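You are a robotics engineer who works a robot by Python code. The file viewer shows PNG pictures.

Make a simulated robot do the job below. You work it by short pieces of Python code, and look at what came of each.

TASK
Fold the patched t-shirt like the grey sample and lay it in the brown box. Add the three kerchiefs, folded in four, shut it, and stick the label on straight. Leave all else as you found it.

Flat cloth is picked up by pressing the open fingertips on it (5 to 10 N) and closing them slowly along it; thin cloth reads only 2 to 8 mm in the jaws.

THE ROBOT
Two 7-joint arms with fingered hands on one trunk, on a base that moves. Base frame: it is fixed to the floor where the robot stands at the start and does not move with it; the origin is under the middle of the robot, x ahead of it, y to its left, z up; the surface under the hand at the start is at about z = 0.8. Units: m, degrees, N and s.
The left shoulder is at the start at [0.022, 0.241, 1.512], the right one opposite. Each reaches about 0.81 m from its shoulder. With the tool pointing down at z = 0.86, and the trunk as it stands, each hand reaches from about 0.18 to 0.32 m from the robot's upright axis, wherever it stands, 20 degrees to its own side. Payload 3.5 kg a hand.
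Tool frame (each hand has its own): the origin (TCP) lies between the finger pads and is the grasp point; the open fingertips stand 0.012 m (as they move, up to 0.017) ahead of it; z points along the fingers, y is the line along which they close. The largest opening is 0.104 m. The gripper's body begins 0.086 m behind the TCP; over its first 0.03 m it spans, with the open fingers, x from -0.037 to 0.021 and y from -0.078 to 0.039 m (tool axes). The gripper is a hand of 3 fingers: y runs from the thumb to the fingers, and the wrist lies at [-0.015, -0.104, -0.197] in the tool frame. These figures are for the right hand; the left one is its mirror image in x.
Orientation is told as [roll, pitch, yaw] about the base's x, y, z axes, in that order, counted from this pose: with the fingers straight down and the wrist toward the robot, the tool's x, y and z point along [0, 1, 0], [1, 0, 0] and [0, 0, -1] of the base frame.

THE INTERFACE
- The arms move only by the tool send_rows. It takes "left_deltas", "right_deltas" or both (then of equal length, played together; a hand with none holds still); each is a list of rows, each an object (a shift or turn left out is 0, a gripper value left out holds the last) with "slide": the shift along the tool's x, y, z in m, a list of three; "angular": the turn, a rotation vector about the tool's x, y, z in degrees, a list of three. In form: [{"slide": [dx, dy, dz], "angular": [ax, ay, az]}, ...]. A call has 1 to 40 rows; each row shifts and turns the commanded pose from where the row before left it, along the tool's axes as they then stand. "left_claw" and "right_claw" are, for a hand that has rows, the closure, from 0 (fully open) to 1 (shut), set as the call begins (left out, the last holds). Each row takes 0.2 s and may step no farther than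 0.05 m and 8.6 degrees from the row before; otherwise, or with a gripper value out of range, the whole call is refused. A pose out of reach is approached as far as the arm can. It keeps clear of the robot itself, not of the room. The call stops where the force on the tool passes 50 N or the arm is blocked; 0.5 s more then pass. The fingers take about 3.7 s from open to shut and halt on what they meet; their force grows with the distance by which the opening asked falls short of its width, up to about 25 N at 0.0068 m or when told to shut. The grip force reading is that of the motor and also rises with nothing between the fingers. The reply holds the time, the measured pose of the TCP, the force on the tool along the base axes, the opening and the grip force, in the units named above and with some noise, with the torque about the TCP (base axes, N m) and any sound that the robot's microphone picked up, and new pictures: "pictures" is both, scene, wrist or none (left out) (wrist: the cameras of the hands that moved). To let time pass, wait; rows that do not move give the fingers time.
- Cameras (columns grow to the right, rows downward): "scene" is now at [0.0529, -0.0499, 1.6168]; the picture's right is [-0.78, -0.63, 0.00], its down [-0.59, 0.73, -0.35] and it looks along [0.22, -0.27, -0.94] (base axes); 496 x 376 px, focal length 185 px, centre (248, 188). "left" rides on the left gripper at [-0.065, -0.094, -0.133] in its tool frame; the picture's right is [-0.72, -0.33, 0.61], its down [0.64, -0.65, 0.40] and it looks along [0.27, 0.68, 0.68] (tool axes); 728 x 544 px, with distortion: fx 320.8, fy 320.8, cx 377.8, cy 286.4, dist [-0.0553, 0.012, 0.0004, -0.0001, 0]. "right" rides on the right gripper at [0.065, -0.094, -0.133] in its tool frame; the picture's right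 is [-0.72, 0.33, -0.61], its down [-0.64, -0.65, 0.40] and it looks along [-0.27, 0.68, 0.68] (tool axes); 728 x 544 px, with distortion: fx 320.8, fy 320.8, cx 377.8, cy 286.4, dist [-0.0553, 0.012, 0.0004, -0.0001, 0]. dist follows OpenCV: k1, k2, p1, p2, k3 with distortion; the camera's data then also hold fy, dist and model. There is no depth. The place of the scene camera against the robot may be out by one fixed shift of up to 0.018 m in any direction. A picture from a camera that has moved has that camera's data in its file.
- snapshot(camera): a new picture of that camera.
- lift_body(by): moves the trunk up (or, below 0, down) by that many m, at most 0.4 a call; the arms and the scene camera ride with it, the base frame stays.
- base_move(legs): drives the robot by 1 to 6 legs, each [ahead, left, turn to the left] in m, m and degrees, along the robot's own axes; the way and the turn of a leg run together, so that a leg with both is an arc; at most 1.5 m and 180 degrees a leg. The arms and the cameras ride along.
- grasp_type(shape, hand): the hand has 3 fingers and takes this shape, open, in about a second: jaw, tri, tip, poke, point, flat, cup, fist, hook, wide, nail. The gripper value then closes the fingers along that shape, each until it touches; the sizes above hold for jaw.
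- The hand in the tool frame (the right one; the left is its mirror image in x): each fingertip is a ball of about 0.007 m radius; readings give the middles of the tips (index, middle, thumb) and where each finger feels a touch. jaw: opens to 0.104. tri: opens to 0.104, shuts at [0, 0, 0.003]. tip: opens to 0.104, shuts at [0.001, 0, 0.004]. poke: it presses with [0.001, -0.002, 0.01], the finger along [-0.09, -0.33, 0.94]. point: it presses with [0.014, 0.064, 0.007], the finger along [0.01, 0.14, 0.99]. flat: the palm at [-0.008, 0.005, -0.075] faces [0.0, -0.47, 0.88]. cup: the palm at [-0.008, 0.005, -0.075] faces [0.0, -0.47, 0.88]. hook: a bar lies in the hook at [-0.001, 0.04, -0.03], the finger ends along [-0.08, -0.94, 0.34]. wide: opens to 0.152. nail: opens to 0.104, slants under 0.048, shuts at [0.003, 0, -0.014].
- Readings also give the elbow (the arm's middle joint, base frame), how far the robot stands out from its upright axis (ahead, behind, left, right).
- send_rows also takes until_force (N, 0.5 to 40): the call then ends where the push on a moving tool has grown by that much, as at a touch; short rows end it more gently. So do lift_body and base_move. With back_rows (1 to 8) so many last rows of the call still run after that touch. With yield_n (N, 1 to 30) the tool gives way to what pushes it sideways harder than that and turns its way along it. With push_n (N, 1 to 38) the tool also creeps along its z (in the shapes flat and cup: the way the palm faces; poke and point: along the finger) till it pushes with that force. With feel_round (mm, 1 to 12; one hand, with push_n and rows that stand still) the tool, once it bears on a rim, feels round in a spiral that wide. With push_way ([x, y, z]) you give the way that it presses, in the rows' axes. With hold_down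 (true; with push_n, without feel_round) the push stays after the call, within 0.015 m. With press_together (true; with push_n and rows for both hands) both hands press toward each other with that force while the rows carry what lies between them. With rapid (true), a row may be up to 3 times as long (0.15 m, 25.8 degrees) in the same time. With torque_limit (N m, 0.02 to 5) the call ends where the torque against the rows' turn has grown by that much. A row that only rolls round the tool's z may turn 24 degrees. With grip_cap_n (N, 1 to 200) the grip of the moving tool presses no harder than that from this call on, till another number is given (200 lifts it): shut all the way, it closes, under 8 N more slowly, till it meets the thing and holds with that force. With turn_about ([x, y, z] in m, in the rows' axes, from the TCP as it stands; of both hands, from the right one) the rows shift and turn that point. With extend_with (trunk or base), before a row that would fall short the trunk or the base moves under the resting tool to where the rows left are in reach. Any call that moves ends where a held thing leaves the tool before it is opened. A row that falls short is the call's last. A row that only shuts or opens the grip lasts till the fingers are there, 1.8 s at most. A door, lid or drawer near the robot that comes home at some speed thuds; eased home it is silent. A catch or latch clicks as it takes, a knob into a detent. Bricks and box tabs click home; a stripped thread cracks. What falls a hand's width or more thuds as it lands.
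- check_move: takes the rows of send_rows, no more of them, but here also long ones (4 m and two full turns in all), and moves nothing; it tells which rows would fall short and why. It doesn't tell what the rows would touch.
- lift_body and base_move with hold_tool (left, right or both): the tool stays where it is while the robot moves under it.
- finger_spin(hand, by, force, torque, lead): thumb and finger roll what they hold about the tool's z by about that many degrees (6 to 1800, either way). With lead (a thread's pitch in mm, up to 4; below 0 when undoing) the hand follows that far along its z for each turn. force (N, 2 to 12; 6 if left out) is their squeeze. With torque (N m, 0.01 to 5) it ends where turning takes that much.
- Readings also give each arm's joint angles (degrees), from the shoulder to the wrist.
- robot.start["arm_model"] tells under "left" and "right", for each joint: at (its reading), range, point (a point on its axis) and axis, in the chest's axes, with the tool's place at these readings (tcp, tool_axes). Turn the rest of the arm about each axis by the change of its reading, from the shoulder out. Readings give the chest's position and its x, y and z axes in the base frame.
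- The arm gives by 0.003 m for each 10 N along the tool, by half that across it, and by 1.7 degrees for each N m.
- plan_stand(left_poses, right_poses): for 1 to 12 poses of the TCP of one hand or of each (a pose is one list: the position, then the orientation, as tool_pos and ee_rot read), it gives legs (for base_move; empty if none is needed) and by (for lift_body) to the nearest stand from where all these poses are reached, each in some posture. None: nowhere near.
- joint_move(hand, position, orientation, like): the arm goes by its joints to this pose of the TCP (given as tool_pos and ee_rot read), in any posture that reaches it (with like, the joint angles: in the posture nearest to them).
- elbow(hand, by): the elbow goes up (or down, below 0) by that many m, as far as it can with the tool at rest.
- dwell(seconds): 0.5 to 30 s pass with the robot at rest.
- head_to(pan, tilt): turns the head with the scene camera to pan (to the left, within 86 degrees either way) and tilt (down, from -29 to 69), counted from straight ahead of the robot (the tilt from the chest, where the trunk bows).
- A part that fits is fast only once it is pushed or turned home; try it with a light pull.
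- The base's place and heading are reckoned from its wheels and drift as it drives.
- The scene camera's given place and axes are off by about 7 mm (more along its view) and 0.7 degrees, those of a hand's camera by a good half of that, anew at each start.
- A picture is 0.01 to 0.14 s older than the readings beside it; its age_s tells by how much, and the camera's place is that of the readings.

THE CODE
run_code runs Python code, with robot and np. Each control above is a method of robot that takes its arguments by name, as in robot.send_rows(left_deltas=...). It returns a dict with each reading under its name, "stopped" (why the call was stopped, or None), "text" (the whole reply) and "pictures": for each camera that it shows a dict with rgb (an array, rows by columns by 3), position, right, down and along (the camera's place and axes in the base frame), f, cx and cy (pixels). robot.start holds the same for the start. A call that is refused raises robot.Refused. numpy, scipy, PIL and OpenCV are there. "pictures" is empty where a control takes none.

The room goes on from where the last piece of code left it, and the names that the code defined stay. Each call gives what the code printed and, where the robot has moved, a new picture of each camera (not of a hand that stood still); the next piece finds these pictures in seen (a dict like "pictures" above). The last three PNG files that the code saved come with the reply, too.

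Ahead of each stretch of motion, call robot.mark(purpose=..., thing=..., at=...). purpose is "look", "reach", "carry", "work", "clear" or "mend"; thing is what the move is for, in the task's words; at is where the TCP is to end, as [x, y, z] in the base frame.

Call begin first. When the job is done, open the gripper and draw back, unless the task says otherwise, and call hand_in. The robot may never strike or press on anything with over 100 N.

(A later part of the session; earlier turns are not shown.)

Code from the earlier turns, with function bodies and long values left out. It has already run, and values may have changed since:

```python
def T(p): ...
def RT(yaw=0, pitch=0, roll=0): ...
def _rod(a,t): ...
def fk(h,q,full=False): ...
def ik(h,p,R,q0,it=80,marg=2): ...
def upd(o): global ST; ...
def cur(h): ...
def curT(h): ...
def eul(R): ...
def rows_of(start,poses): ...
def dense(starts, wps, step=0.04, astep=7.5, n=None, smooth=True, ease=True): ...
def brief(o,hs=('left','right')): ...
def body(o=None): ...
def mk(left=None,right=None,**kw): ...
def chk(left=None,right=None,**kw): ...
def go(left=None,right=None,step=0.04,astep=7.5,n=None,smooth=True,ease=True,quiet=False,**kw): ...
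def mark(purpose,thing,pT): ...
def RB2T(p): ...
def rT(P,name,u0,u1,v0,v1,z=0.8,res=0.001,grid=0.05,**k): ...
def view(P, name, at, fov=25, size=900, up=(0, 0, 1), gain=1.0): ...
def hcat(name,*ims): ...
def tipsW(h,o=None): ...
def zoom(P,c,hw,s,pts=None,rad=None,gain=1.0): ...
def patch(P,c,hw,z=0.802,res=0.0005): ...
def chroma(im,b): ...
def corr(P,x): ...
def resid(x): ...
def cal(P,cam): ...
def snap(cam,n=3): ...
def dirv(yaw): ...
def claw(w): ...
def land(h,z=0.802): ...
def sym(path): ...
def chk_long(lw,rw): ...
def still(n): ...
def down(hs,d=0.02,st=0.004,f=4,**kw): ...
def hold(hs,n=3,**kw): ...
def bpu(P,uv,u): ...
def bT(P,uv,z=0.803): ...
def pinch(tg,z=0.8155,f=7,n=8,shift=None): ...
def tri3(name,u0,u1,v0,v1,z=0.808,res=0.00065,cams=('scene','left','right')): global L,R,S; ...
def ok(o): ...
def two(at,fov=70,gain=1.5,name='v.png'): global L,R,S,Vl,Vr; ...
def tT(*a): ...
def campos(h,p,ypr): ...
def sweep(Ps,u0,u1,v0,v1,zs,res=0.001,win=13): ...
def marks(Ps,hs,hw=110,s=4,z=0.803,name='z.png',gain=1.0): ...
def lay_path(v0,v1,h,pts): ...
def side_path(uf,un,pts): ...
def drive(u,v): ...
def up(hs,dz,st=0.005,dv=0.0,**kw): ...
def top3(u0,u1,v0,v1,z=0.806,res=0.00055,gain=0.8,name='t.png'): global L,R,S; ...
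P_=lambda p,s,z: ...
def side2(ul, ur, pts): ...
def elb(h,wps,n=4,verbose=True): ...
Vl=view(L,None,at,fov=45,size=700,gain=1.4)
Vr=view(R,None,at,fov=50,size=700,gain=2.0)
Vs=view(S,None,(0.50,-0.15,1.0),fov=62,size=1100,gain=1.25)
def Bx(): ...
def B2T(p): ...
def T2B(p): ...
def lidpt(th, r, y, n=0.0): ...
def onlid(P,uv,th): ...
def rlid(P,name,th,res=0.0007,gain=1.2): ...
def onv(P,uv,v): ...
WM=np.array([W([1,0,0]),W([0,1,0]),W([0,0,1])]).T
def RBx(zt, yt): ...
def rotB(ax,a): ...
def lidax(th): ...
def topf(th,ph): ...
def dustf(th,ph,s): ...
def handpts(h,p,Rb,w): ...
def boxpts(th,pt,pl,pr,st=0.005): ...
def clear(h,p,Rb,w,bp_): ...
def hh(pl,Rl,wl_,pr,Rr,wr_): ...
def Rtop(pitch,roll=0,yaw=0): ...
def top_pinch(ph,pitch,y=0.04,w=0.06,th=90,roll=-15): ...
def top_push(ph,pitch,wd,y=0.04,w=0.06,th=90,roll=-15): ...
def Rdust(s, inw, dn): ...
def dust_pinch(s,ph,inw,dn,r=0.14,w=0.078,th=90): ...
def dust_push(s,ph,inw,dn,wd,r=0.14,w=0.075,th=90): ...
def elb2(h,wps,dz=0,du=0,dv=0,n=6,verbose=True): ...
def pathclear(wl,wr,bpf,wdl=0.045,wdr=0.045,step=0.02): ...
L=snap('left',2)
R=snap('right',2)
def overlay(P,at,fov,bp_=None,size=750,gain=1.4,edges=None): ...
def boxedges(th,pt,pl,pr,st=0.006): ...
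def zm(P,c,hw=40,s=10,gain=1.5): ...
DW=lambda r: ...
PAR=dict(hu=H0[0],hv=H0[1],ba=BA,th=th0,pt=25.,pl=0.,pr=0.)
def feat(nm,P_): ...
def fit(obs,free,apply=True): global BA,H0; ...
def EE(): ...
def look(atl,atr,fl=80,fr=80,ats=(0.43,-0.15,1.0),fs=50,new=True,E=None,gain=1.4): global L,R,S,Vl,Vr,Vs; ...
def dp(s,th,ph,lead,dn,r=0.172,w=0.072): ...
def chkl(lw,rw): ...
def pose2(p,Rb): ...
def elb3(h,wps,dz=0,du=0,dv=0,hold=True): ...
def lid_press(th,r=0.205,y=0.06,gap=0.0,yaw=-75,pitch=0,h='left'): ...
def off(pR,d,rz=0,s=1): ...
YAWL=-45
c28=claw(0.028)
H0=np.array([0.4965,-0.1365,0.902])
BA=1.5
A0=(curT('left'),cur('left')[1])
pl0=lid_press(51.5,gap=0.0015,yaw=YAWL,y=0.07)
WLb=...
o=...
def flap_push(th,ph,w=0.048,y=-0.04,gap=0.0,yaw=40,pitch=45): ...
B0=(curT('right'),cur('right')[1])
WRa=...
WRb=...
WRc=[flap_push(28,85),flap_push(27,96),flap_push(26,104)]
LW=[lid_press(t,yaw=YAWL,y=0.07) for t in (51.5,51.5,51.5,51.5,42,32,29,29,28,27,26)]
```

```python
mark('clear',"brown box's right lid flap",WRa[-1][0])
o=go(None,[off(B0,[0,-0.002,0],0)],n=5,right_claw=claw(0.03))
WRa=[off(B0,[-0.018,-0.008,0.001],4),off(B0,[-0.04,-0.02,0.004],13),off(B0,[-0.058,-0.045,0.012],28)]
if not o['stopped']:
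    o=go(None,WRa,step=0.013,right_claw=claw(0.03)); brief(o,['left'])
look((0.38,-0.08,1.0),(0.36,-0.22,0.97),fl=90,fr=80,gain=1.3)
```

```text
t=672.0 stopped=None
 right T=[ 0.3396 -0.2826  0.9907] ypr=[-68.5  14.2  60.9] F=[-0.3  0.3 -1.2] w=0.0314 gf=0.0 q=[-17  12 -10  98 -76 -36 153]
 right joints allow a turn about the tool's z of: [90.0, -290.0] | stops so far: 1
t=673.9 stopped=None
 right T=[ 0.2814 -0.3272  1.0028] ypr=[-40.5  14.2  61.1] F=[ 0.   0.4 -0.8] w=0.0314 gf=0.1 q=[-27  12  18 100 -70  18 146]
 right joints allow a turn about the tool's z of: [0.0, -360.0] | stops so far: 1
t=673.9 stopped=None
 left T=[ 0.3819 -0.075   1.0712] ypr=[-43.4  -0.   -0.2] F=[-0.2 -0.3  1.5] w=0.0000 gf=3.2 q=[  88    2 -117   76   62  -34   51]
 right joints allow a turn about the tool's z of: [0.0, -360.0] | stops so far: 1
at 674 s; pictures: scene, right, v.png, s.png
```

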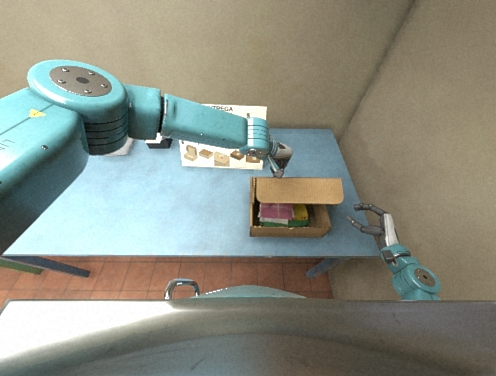

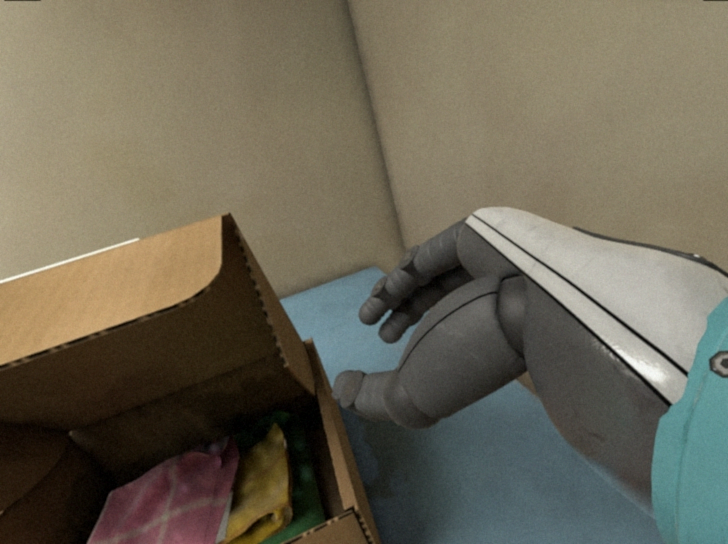

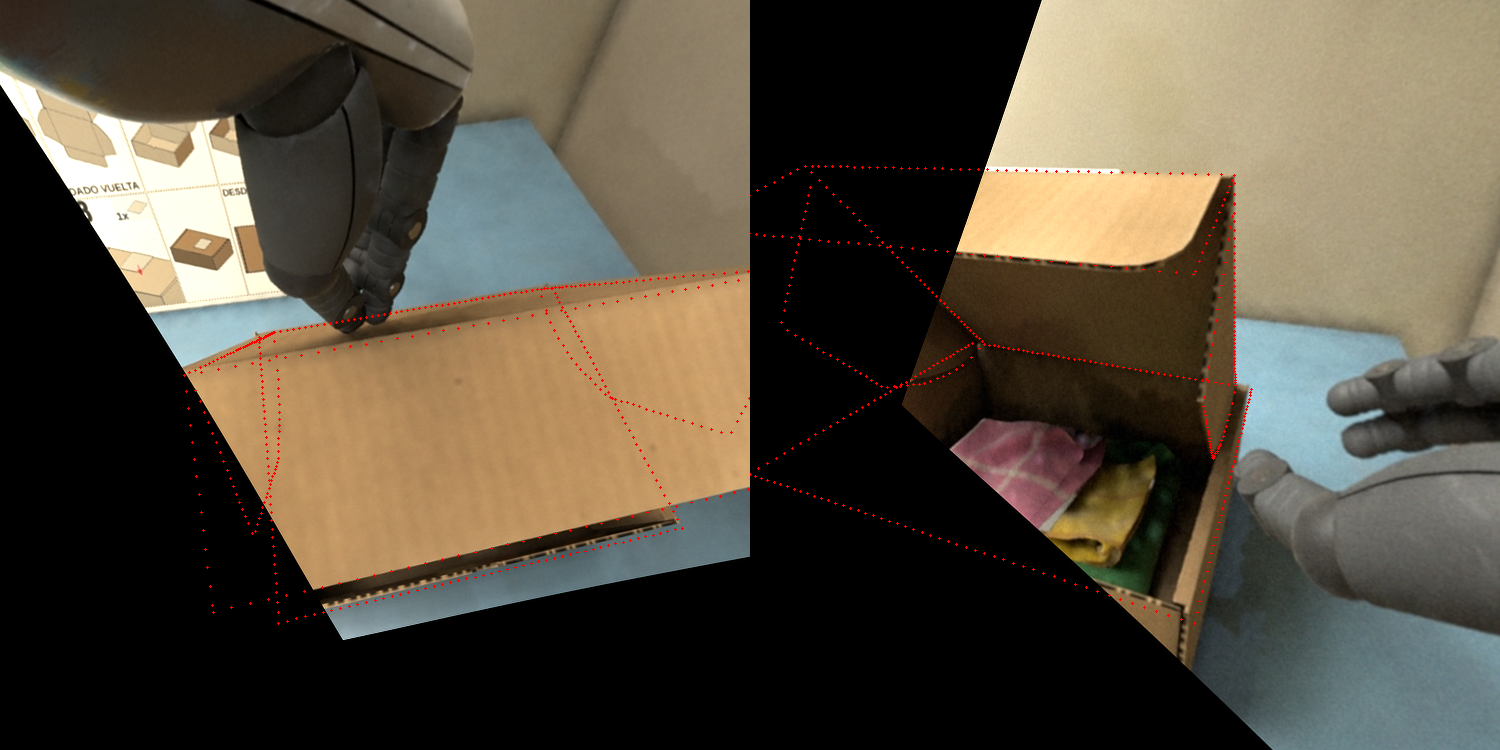

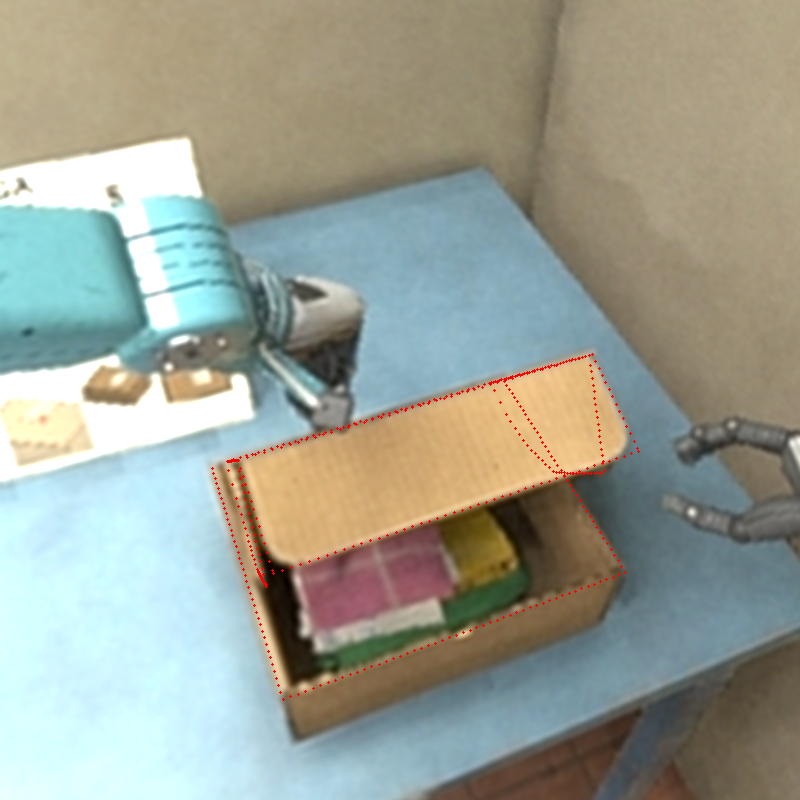

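```python
mark('work',"brown box's lid",lid_press(29,yaw=YAWL,y=0.07)[0])
LW=[lid_press(t,yaw=YAWL,y=0.07) for t in (46,38,31,29)]
WRb=[(B2T([-0.28,-0.165,0.11]),RT(0,30,35)),(B2T([-0.298,-0.09,0.11]),RT(32,42,8)),flap_push(29,71,gap=0.024),flap_push(29,71,gap=0.006)]
o=chk(LW,WRb,step=0.015,astep=6)
if ok(o):
    o=go(LW,WRb,step=0.014,astep=5.5,left_claw=1,right_claw=1)
    PAR.update(th=29,pt=71)
    look((0.30,-0.10,0.96),(0.28,-0.15,0.96),fl=90,fr=90,gain=1.3)
```

```text
18 rows: every row is in reach
left fingertips at the last pose, as now bent (base frame): [[0.262, -0.204, 1.008], [0.278, -0.198, 1.008], [0.265, -0.193, 1.009]]
right fingertips at the last pose, as now bent (base frame): [[0.16, -0.248, 1.005], [0.165, -0.265, 1.005], [0.13, -0.263, 0.974]]
t=678.1 stopped=None
 left T=[ 0.3255 -0.0768  1.0116] ypr=[-43.4  -0.   -0.2] F=[0.9 0.  1.6] w=0.0000 gf=2.8 q=[  79    3 -117   83   41  -38   66]
 right T=[ 0.2361 -0.1796  0.9922] ypr=[41.1 45.   0.4] F=[0.3 0.7 0.2] w=0.0000 gf=3.2 q=[-27  13   8 103 -72  43  79]
 left joints allow a turn about the tool's z of: [20.0, -90.0] | right joints allow a turn about the tool's z of: [40.0, -210.0] | stops so far: 1
at 684 s; pictures: scene, right, left, v.png, s.png
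```

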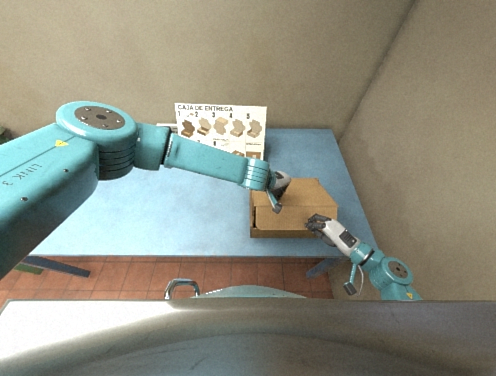

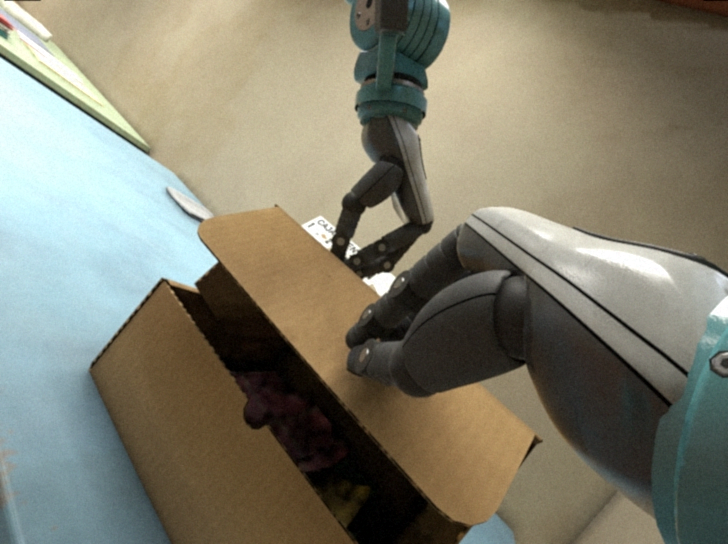

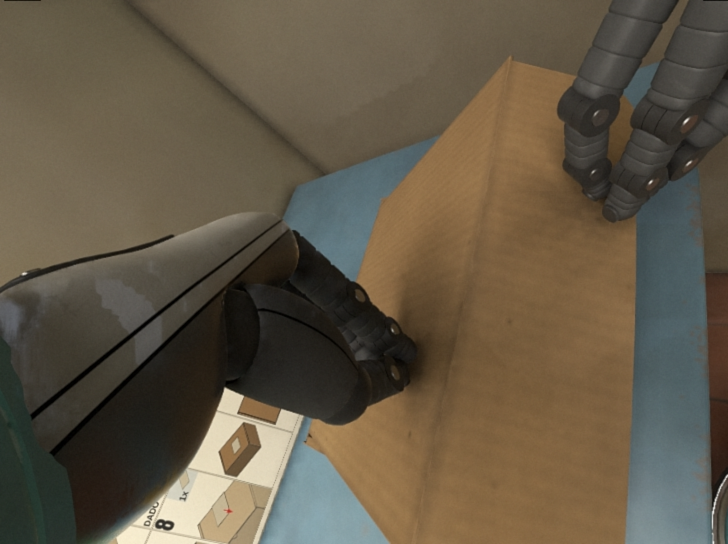

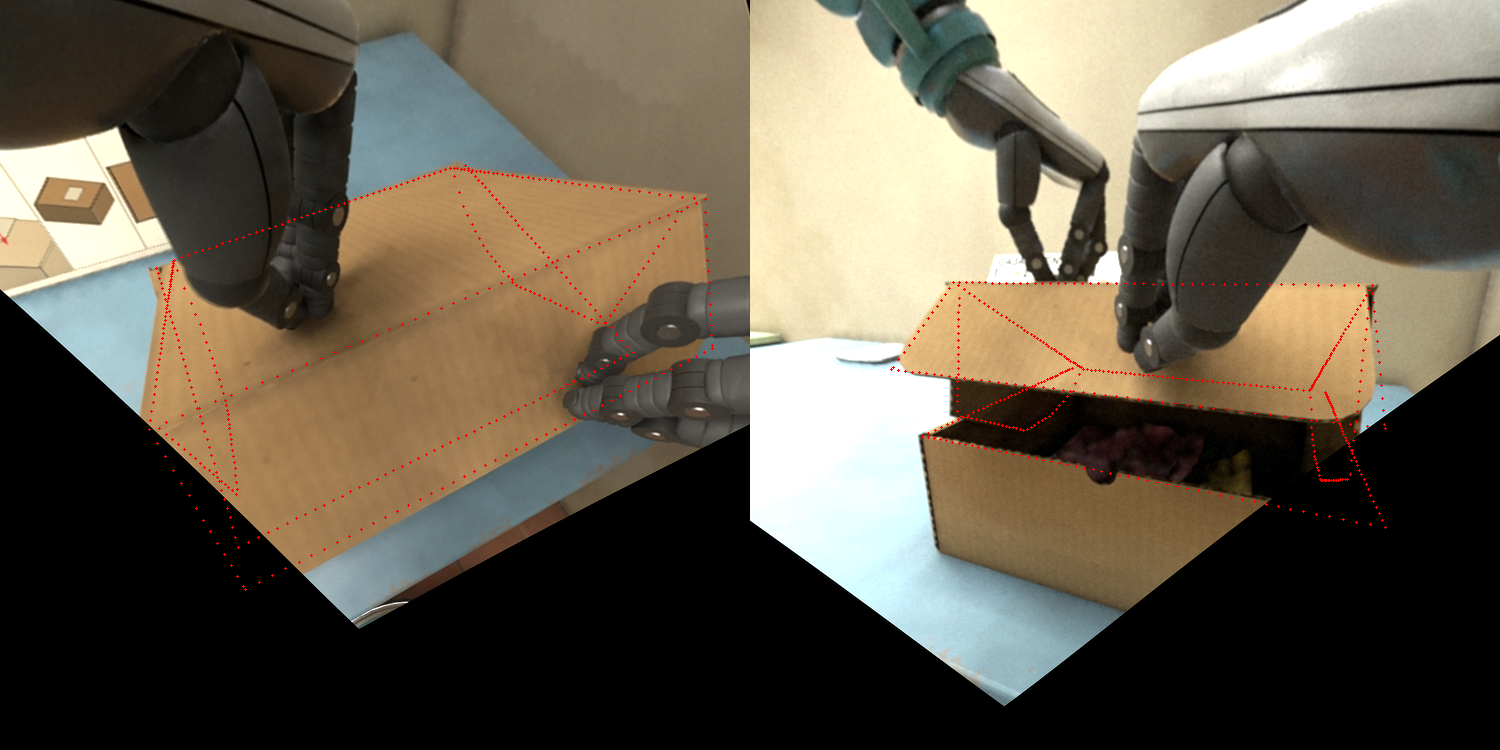

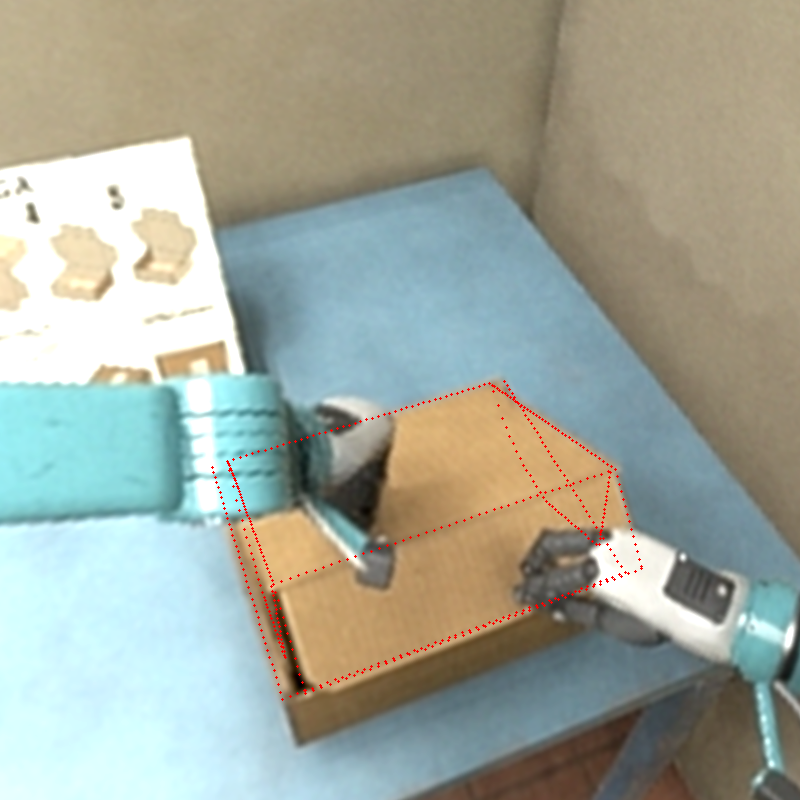

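```python
mark('work',"brown box's front lid flap",flap_push(17,105,w=0.05)[0])
st=[(29,71,0.003),(28.5,84,0),(27.5,96,0),(26,107,0)]
LW=[lid_press(t,yaw=YAWL,y=0.07) for t,_,_ in st]; RW=[flap_push(t,ph,w=0.05,gap=g,y=-0.035) for t,ph,g in st]
o=go(LW,RW,step=0.005,left_claw=1,right_claw=1,until_force=10)
PAR.update(th=26,pt=107)
look((0.30,-0.10,0.96),(0.28,-0.12,0.93),fl=90,fr=70,gain=1.3)
```

```text
t=686.9 stopped=None
 left T=[ 0.3197 -0.0769  1.0028] ypr=[-43.4  -0.    0.5] F=[0.  0.4 2.2] w=0.0000 gf=3.2 q=[  77    3 -117   83   39  -40   67]
 right T=[ 0.258  -0.1745  0.9541] ypr=[41.4 45.4 -0.2] F=[-1.9  0.4  0.6] w=0.0000 gf=3.4 q=[-20  13   5  90 -66  44  70]
 right_touch: [-, [-0.0112, 0.0024, 0.0053], -] | left joints allow a turn about the tool's z of: [20.0, -90.0] | right joints allow a turn about the tool's z of: [140.0, -210.0] | stops so far: 1
at 688 s; pictures: scene, right, left, v.png, s.png
```

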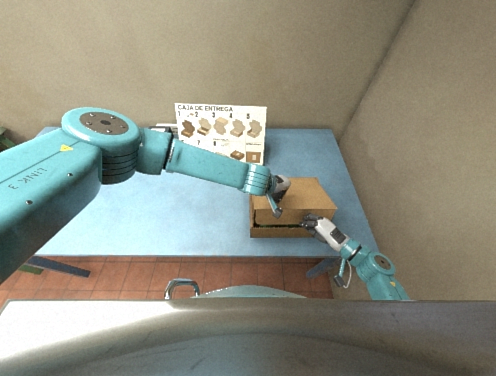

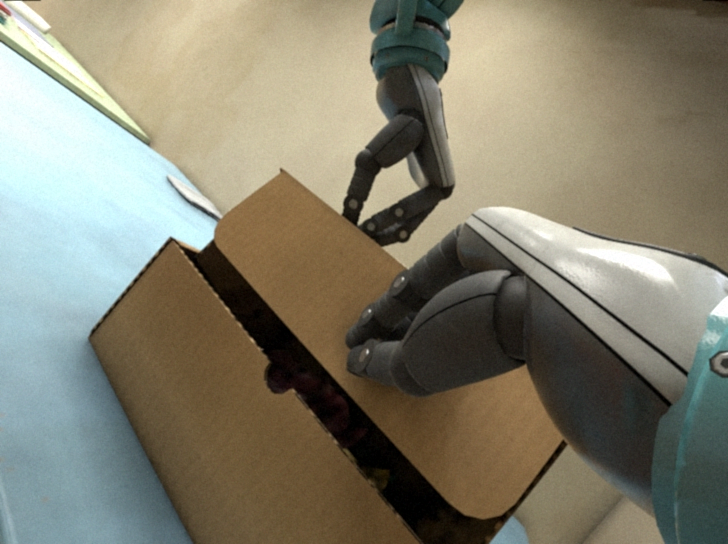

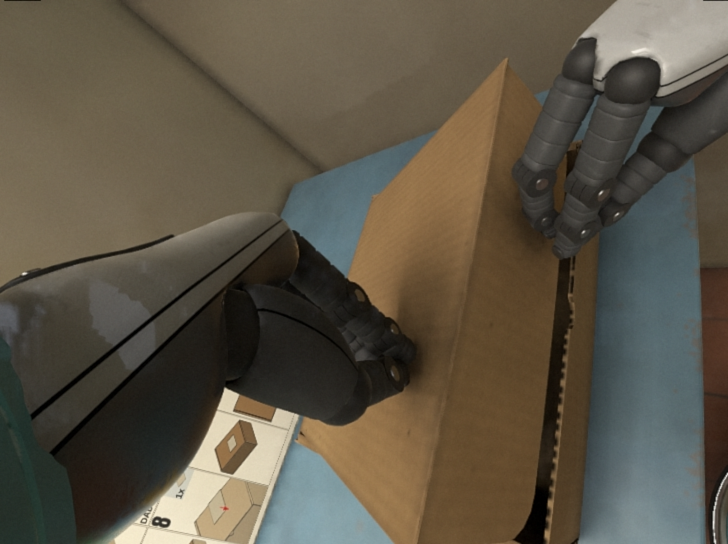

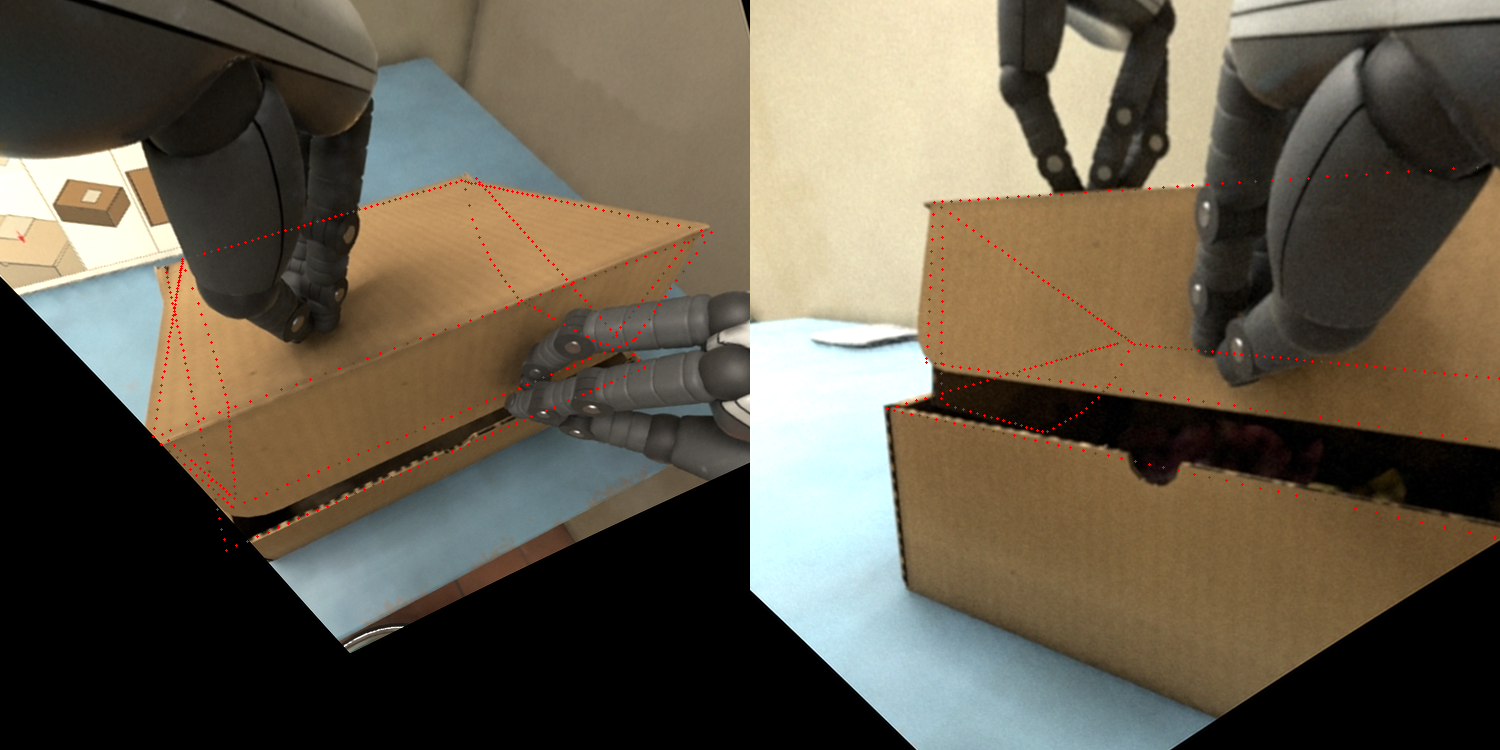

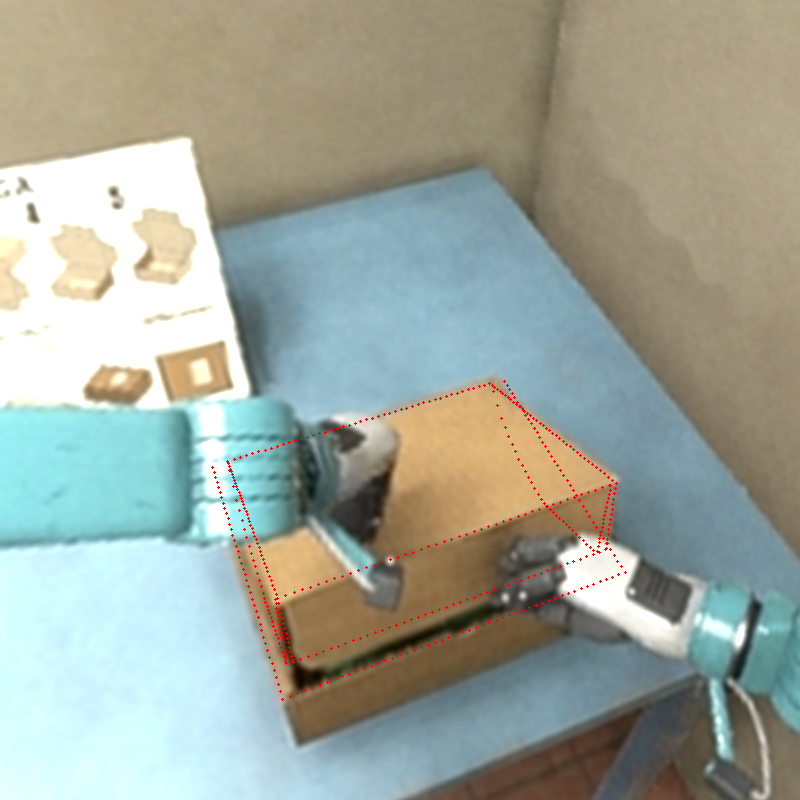

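```python
fit([(Vl,(170,442),'crease'),(Vl,(400,348),'crease'),(Vl,(707,226),'PR'),(Vl,(300,505),'tip'),(Vl,(440,441),'tip'),(Vl,(270,533),'front'),(Vl,(420,463),'front'),(Vl,(155,268),'BL'),
     (Vr,(175,205),'PL'),(Vr,(136,406),'FL'),(Vr,(250,376),'tip'),(Vr,(600,422),'tip'),(Vr,(740,445),'tip'),(Vr,(300,433),'front'),(Vr,(600,491),'front'),(Vr,(740,522),'front'),(Vr,(156,588),'FLb')],['hu','hv','ba','th','pt'],apply=False)
for th_,ph in ((26,104),(20,104),(20,107),(20,110)):
    c,d,no=topf(th_,ph); print(th_,ph,np.round(c+0.08*d,4))
```

```text
[('crease', np.float64(-1.1)), ('crease', np.float64(-0.6)), ('PR', np.float64(2.1)), ('tip', np.float64(0.5)), ('tip', np.float64(-0.4)), ('front', np.float64(0.4)), ('front', np.float64(-0.6)), ('BL', np.float64(1.5)), ('PL', np.float64(1.6)), ('FL', np.float64(2.2)), ('tip', np.float64(1.0)), ('tip', np.float64(1.0)), ('tip', np.float64(-0.3)), ('front', np.float64(3.7)), ('front', np.float64(2.7)), ('front', np.float64(1.3)), ('FLb', np.float64(1.6))]
{'hu': 0.4993, 'hv': -0.1297, 'ba': 3.5119, 'th': 25.5342, 'pt': 97.4231}
26 104 [-0.2261  0.      0.0239]
20 104 [-0.2273  0.      0.0001]
20 107 [-0.2231  0.     -0.0002]
20 110 [-0.2189  0.     -0.0003]
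at 688 s; pictures: none, as the robot has not moved
```

```python
H0=np.array([0.499,-0.135,0.902]); BA=2.0; PAR.update(hu=H0[0],hv=H0[1],ba=BA)
st=[(24.5,109,0),(22,111,0)]
LW=[lid_press(t,yaw=YAWL,y=0.068,r=0.207) for t,_,_ in st]; RW=[flap_push(t,ph,w=0.05,gap=g,y=-0.036) for t,ph,g in st]
print([np.round(p,4) for p,_ in LW+RW])
o=go(LW,RW,step=0.004,left_claw=1,right_claw=1,until_force=10)
PAR.update(th=22,pt=108)
look((0.28,-0.10,0.92),(0.28,-0.10,0.92),fl=55,fr=60,gain=1.3)
print(T(L['position']),T(R['position']))
```

```text
[array([ 0.3178, -0.0789,  0.9986]), array([ 0.3138, -0.0791,  0.9904]), array([ 0.262 , -0.1759,  0.9475]), array([ 0.2618, -0.1759,  0.9373])]
t=689.8 stopped=None
 left T=[ 0.314  -0.0793  0.9909] ypr=[-43.4  -0.   -0.2] F=[0.5 0.3 2.2] w=0.0000 gf=6.9 q=[  75    3 -117   82   37  -39   68]
 right T=[ 0.2621 -0.1761  0.9376] ypr=[42.4 44.7 -0.3] F=[-1.4 -0.4  0.9] w=0.0000 gf=2.9 q=[-17  12   4  85 -66  46  67]
 right_touch: [-, [-0.0168, 0.0188, -0.0012], -] | left joints allow a turn about the tool's z of: [20.0, -80.0] | right joints allow a turn about the tool's z of: [150.0, -210.0] | stops so far: 1
[ 0.2072 -0.0661  1.1227] [ 0.0983 -0.2359  0.9645]
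at 696 s; pictures: scene, right, left, v.png, s.png
```

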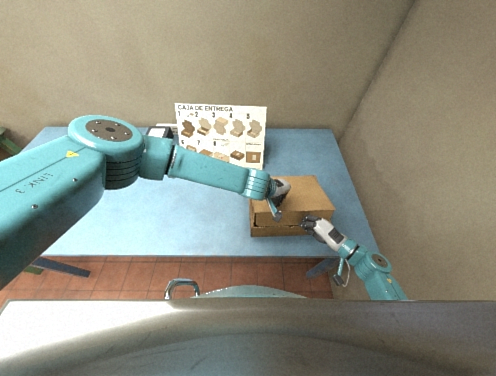

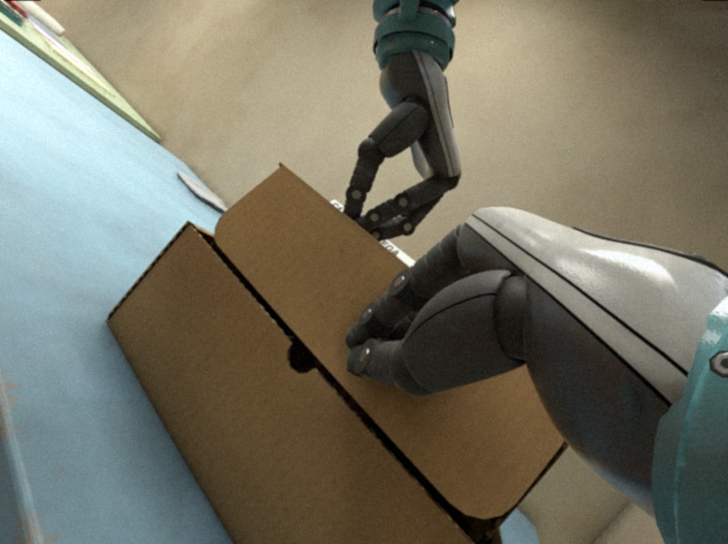

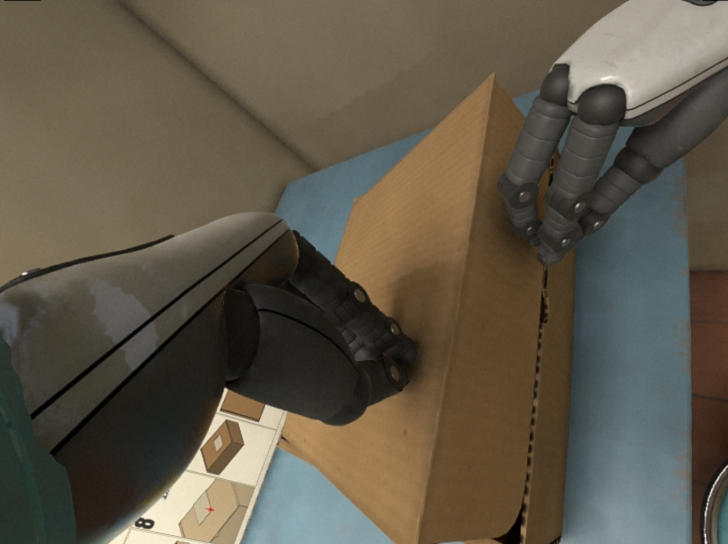

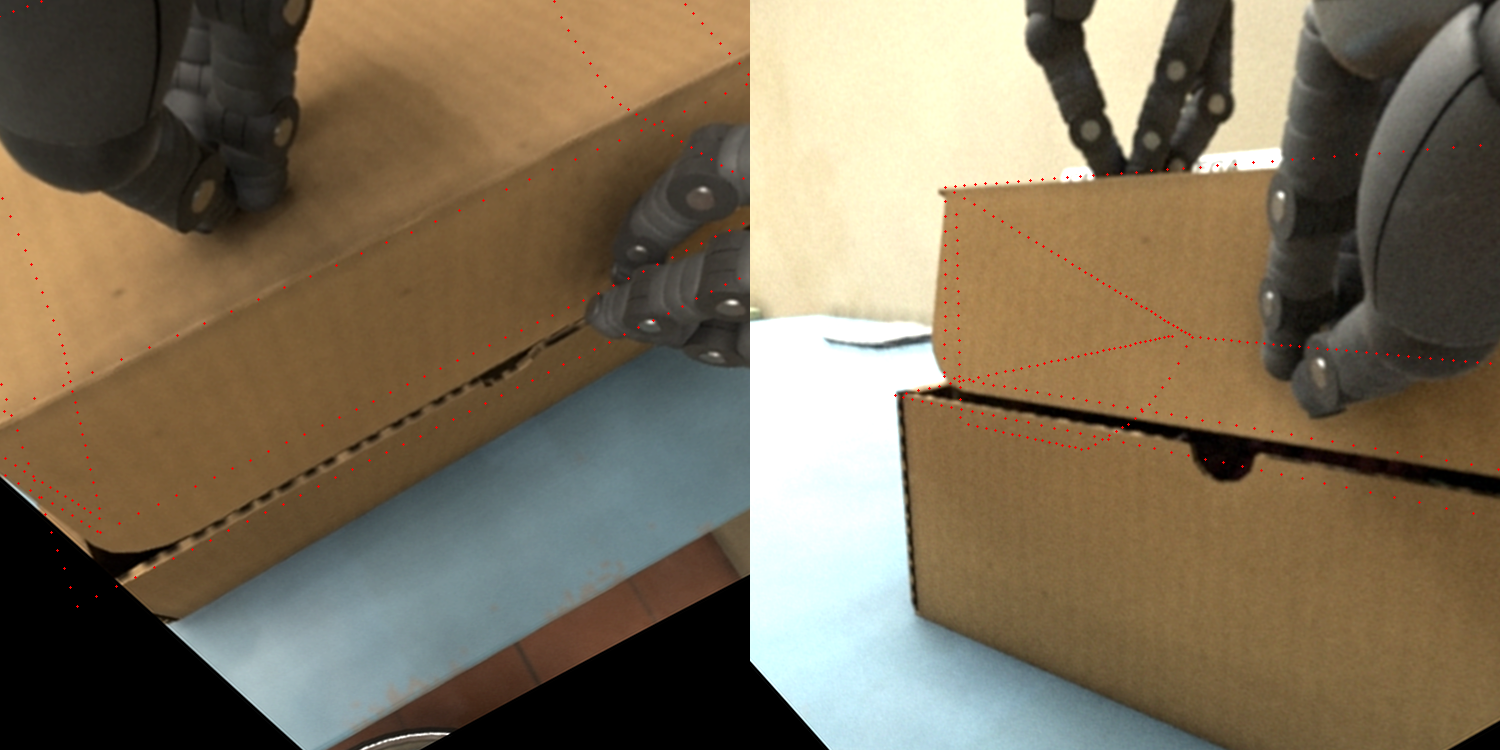

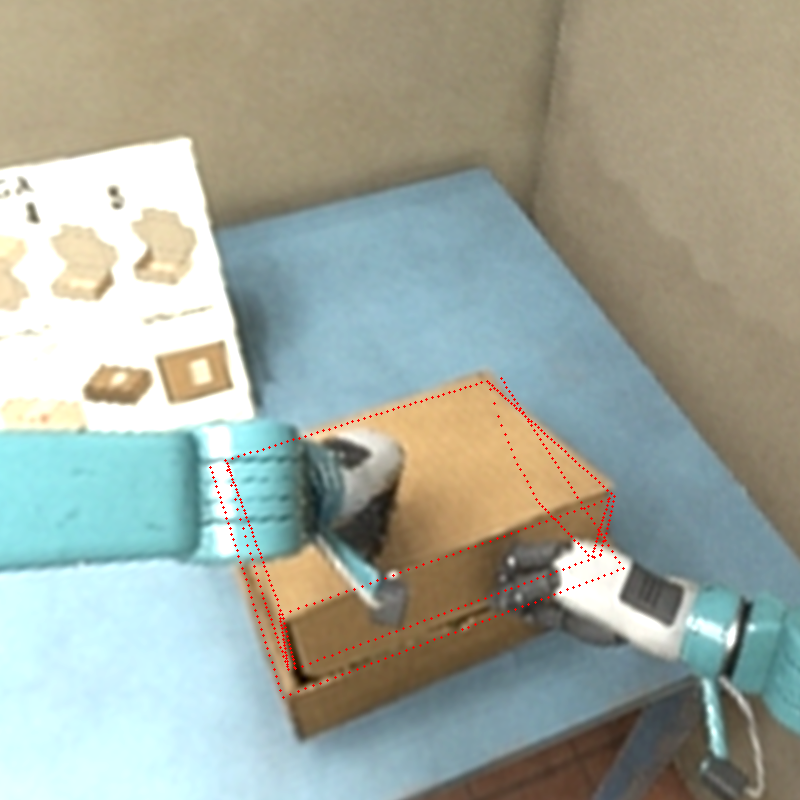

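```python
fit([(Vl,(100,376),'crease'),(Vl,(400,226),'crease'),(Vl,(700,72),'crease'),(Vl,(200,530),'tip'),(Vl,(400,417),'tip'),(Vl,(560,331),'tip'),(Vl,(140,575),'front'),(Vl,(400,428),'front'),
     (Vr,(190,190),'PL'),(Vr,(149,392),'FL'),(Vr,(250,398),'tip'),(Vr,(600,452),'tip'),(Vr,(740,478),'tip'),(Vr,(300,416),'front'),(Vr,(600,468),'front'),(Vr,(740,494),'front'),(Vr,(167,613),'FLb'),
     (Vs,(284,690),'FL'),(Vs,(612,489),'PR'),(Vs,(487,373),'HR')],['hu','hv','ba','th','pt'])
look((0.28,-0.10,0.92),(0.28,-0.10,0.92),fl=75,fr=70,gain=1.3,new=False)
print(T2B(curT('left')),T2B(curT('right')),[np.round(T2B(T(p)),4) for p in tipsW('right')])
c,d,no=topf(PAR['th'],PAR['pt']); print(c,c+0.08*d)
```

```text
[('crease', np.float64(-0.7)), ('crease', np.float64(0.0)), ('crease', np.float64(1.7)), ('tip', np.float64(-0.7)), ('tip', np.float64(0.5)), ('tip', np.float64(0.3)), ('front', np.float64(-0.8)), ('front', np.float64(0.5)), ('PL', np.float64(2.8)), ('FL', np.float64(2.1)), ('tip', np.float64(-0.5)), ('tip', np.float64(0.3)), ('tip', np.float64(-0.5)), ('front', np.float64(2.7)), ('front', np.float64(2.7)), ('front', np.float64(2.2)), ('FLb', np.float64(1.6)), ('FL', np.float64(4.9)), ('PR', np.float64(2.4)), ('HR', np.float64(10.7))]
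{'hu': 0.5052, 'hv': -0.128, 'ba': 4.5008, 'th': 21.277, 'pt': 98.3497}
[-0.1868  0.0636  0.0889] [-0.2462 -0.0289  0.0356] [array([-0.2456, -0.0207,  0.0356]), array([-0.2371, -0.0359,  0.0346]), array([-0.248 , -0.0304,  0.0293])]
[-0.2171  0.      0.0846] [-0.235   0.      0.0066]
at 696 s; pictures: v.png, s.png
```

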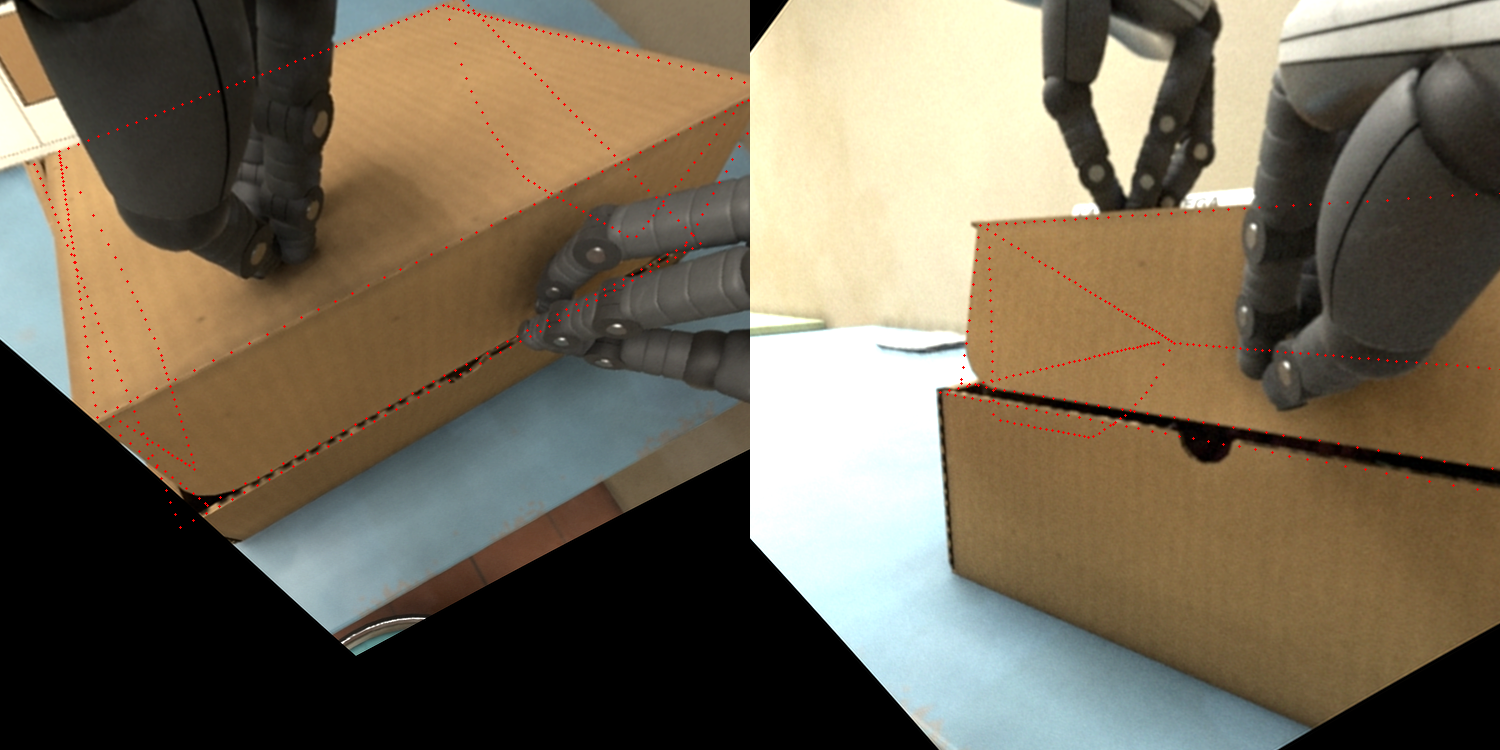

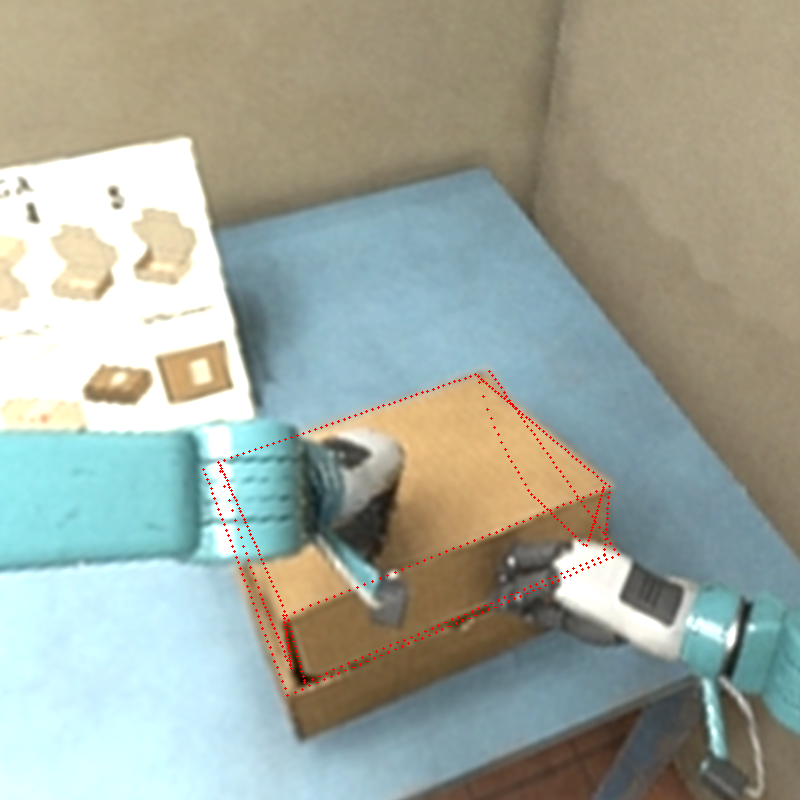

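```python
p0=(curT('right'),cur('right')[1])
RW=[off(p0,[-0.018,0.012,0.006]),flap_push(21.3,80,w=0.054,y=0.01,gap=0.008),flap_push(21.3,82,w=0.054,y=0.056,gap=0.005),flap_push(21.3,94,w=0.054,y=0.06)]
RW2=[flap_push(21.2,101,w=0.054,y=0.06),flap_push(21,108,w=0.054,y=0.06)]
for p,Rb in RW+RW2: print(np.round(T2B(p),4),hh(curT('left'),cur('left')[1],0,p,Rb,0))
o=chk(None,RW+RW2,step=0.012)
if ok(o):
    mark('mend',"brown box's front lid flap",RW2[-1][0])
    o=go(None,RW,step=0.012,right_claw=1)
    pl=curT('left')
    if not o['stopped']:
        o=go([(pl+Bx()@np.array([-0.001,0,-0.0006]),None),(pl+Bx()@np.array([-0.002,0,-0.0015]),None)],RW2,step=0.003,left_claw=1,right_claw=1,until_force=10)
    PAR.update(th=21,pt=106)
    look((0.28,-0.10,0.92),(0.28,-0.06,0.92),fl=55,fr=70,gain=1.3)
```

```text
[-0.2642 -0.0169  0.0416] 0.089
[-0.2723  0.0134  0.0449] 0.077
[-0.2683  0.0594  0.042 ] 0.051
[-0.2543  0.0634  0.0335] 0.04
[-0.2482  0.0634  0.0305] 0.036
[-0.2419  0.0634  0.0279] 0.031
11 rows: every row is in reach
right fingertips at the last pose, as now bent (base frame): [[0.207, -0.173, 0.93], [0.211, -0.19, 0.928], [0.202, -0.181, 0.923]]
t=701.0 stopped=None
 right T=[ 0.247  -0.0845  0.9357] ypr=[44.2 45.2  0.5] F=[-1.8 -0.7  1.2] w=0.0000 gf=3.2 q=[-18  12 -11  88 -61  33  61]
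 right_touch: [-, [-0.0124, 0.0023, 0.0055], -] | right joints allow a turn about the tool's z of: [60.0, -240.0] | stops so far: 1
t=703.3 stopped=None
 left T=[ 0.3118 -0.0791  0.9896] ypr=[-43.4   0.   -0.1] F=[0.6 0.3 3. ] w=0.0000 gf=2.8 q=[  75    3 -117   83   36  -39   68]
 right T=[ 0.2595 -0.0841  0.9299] ypr=[44.6 44.8 -0.1] F=[-1.7  0.1  0.1] w=0.0000 gf=3.0 q=[-15  13 -13  86 -58  32  59]
 right_touch: [-, [-0.0167, 0.0189, -0.0008], -] | left joints allow a turn about the tool's z of: [20.0, -80.0] | right joints allow a turn about the tool's z of: [50.0, -180.0] | stops so far: 1
at 710 s; pictures: scene, right, v.png, s.png
```

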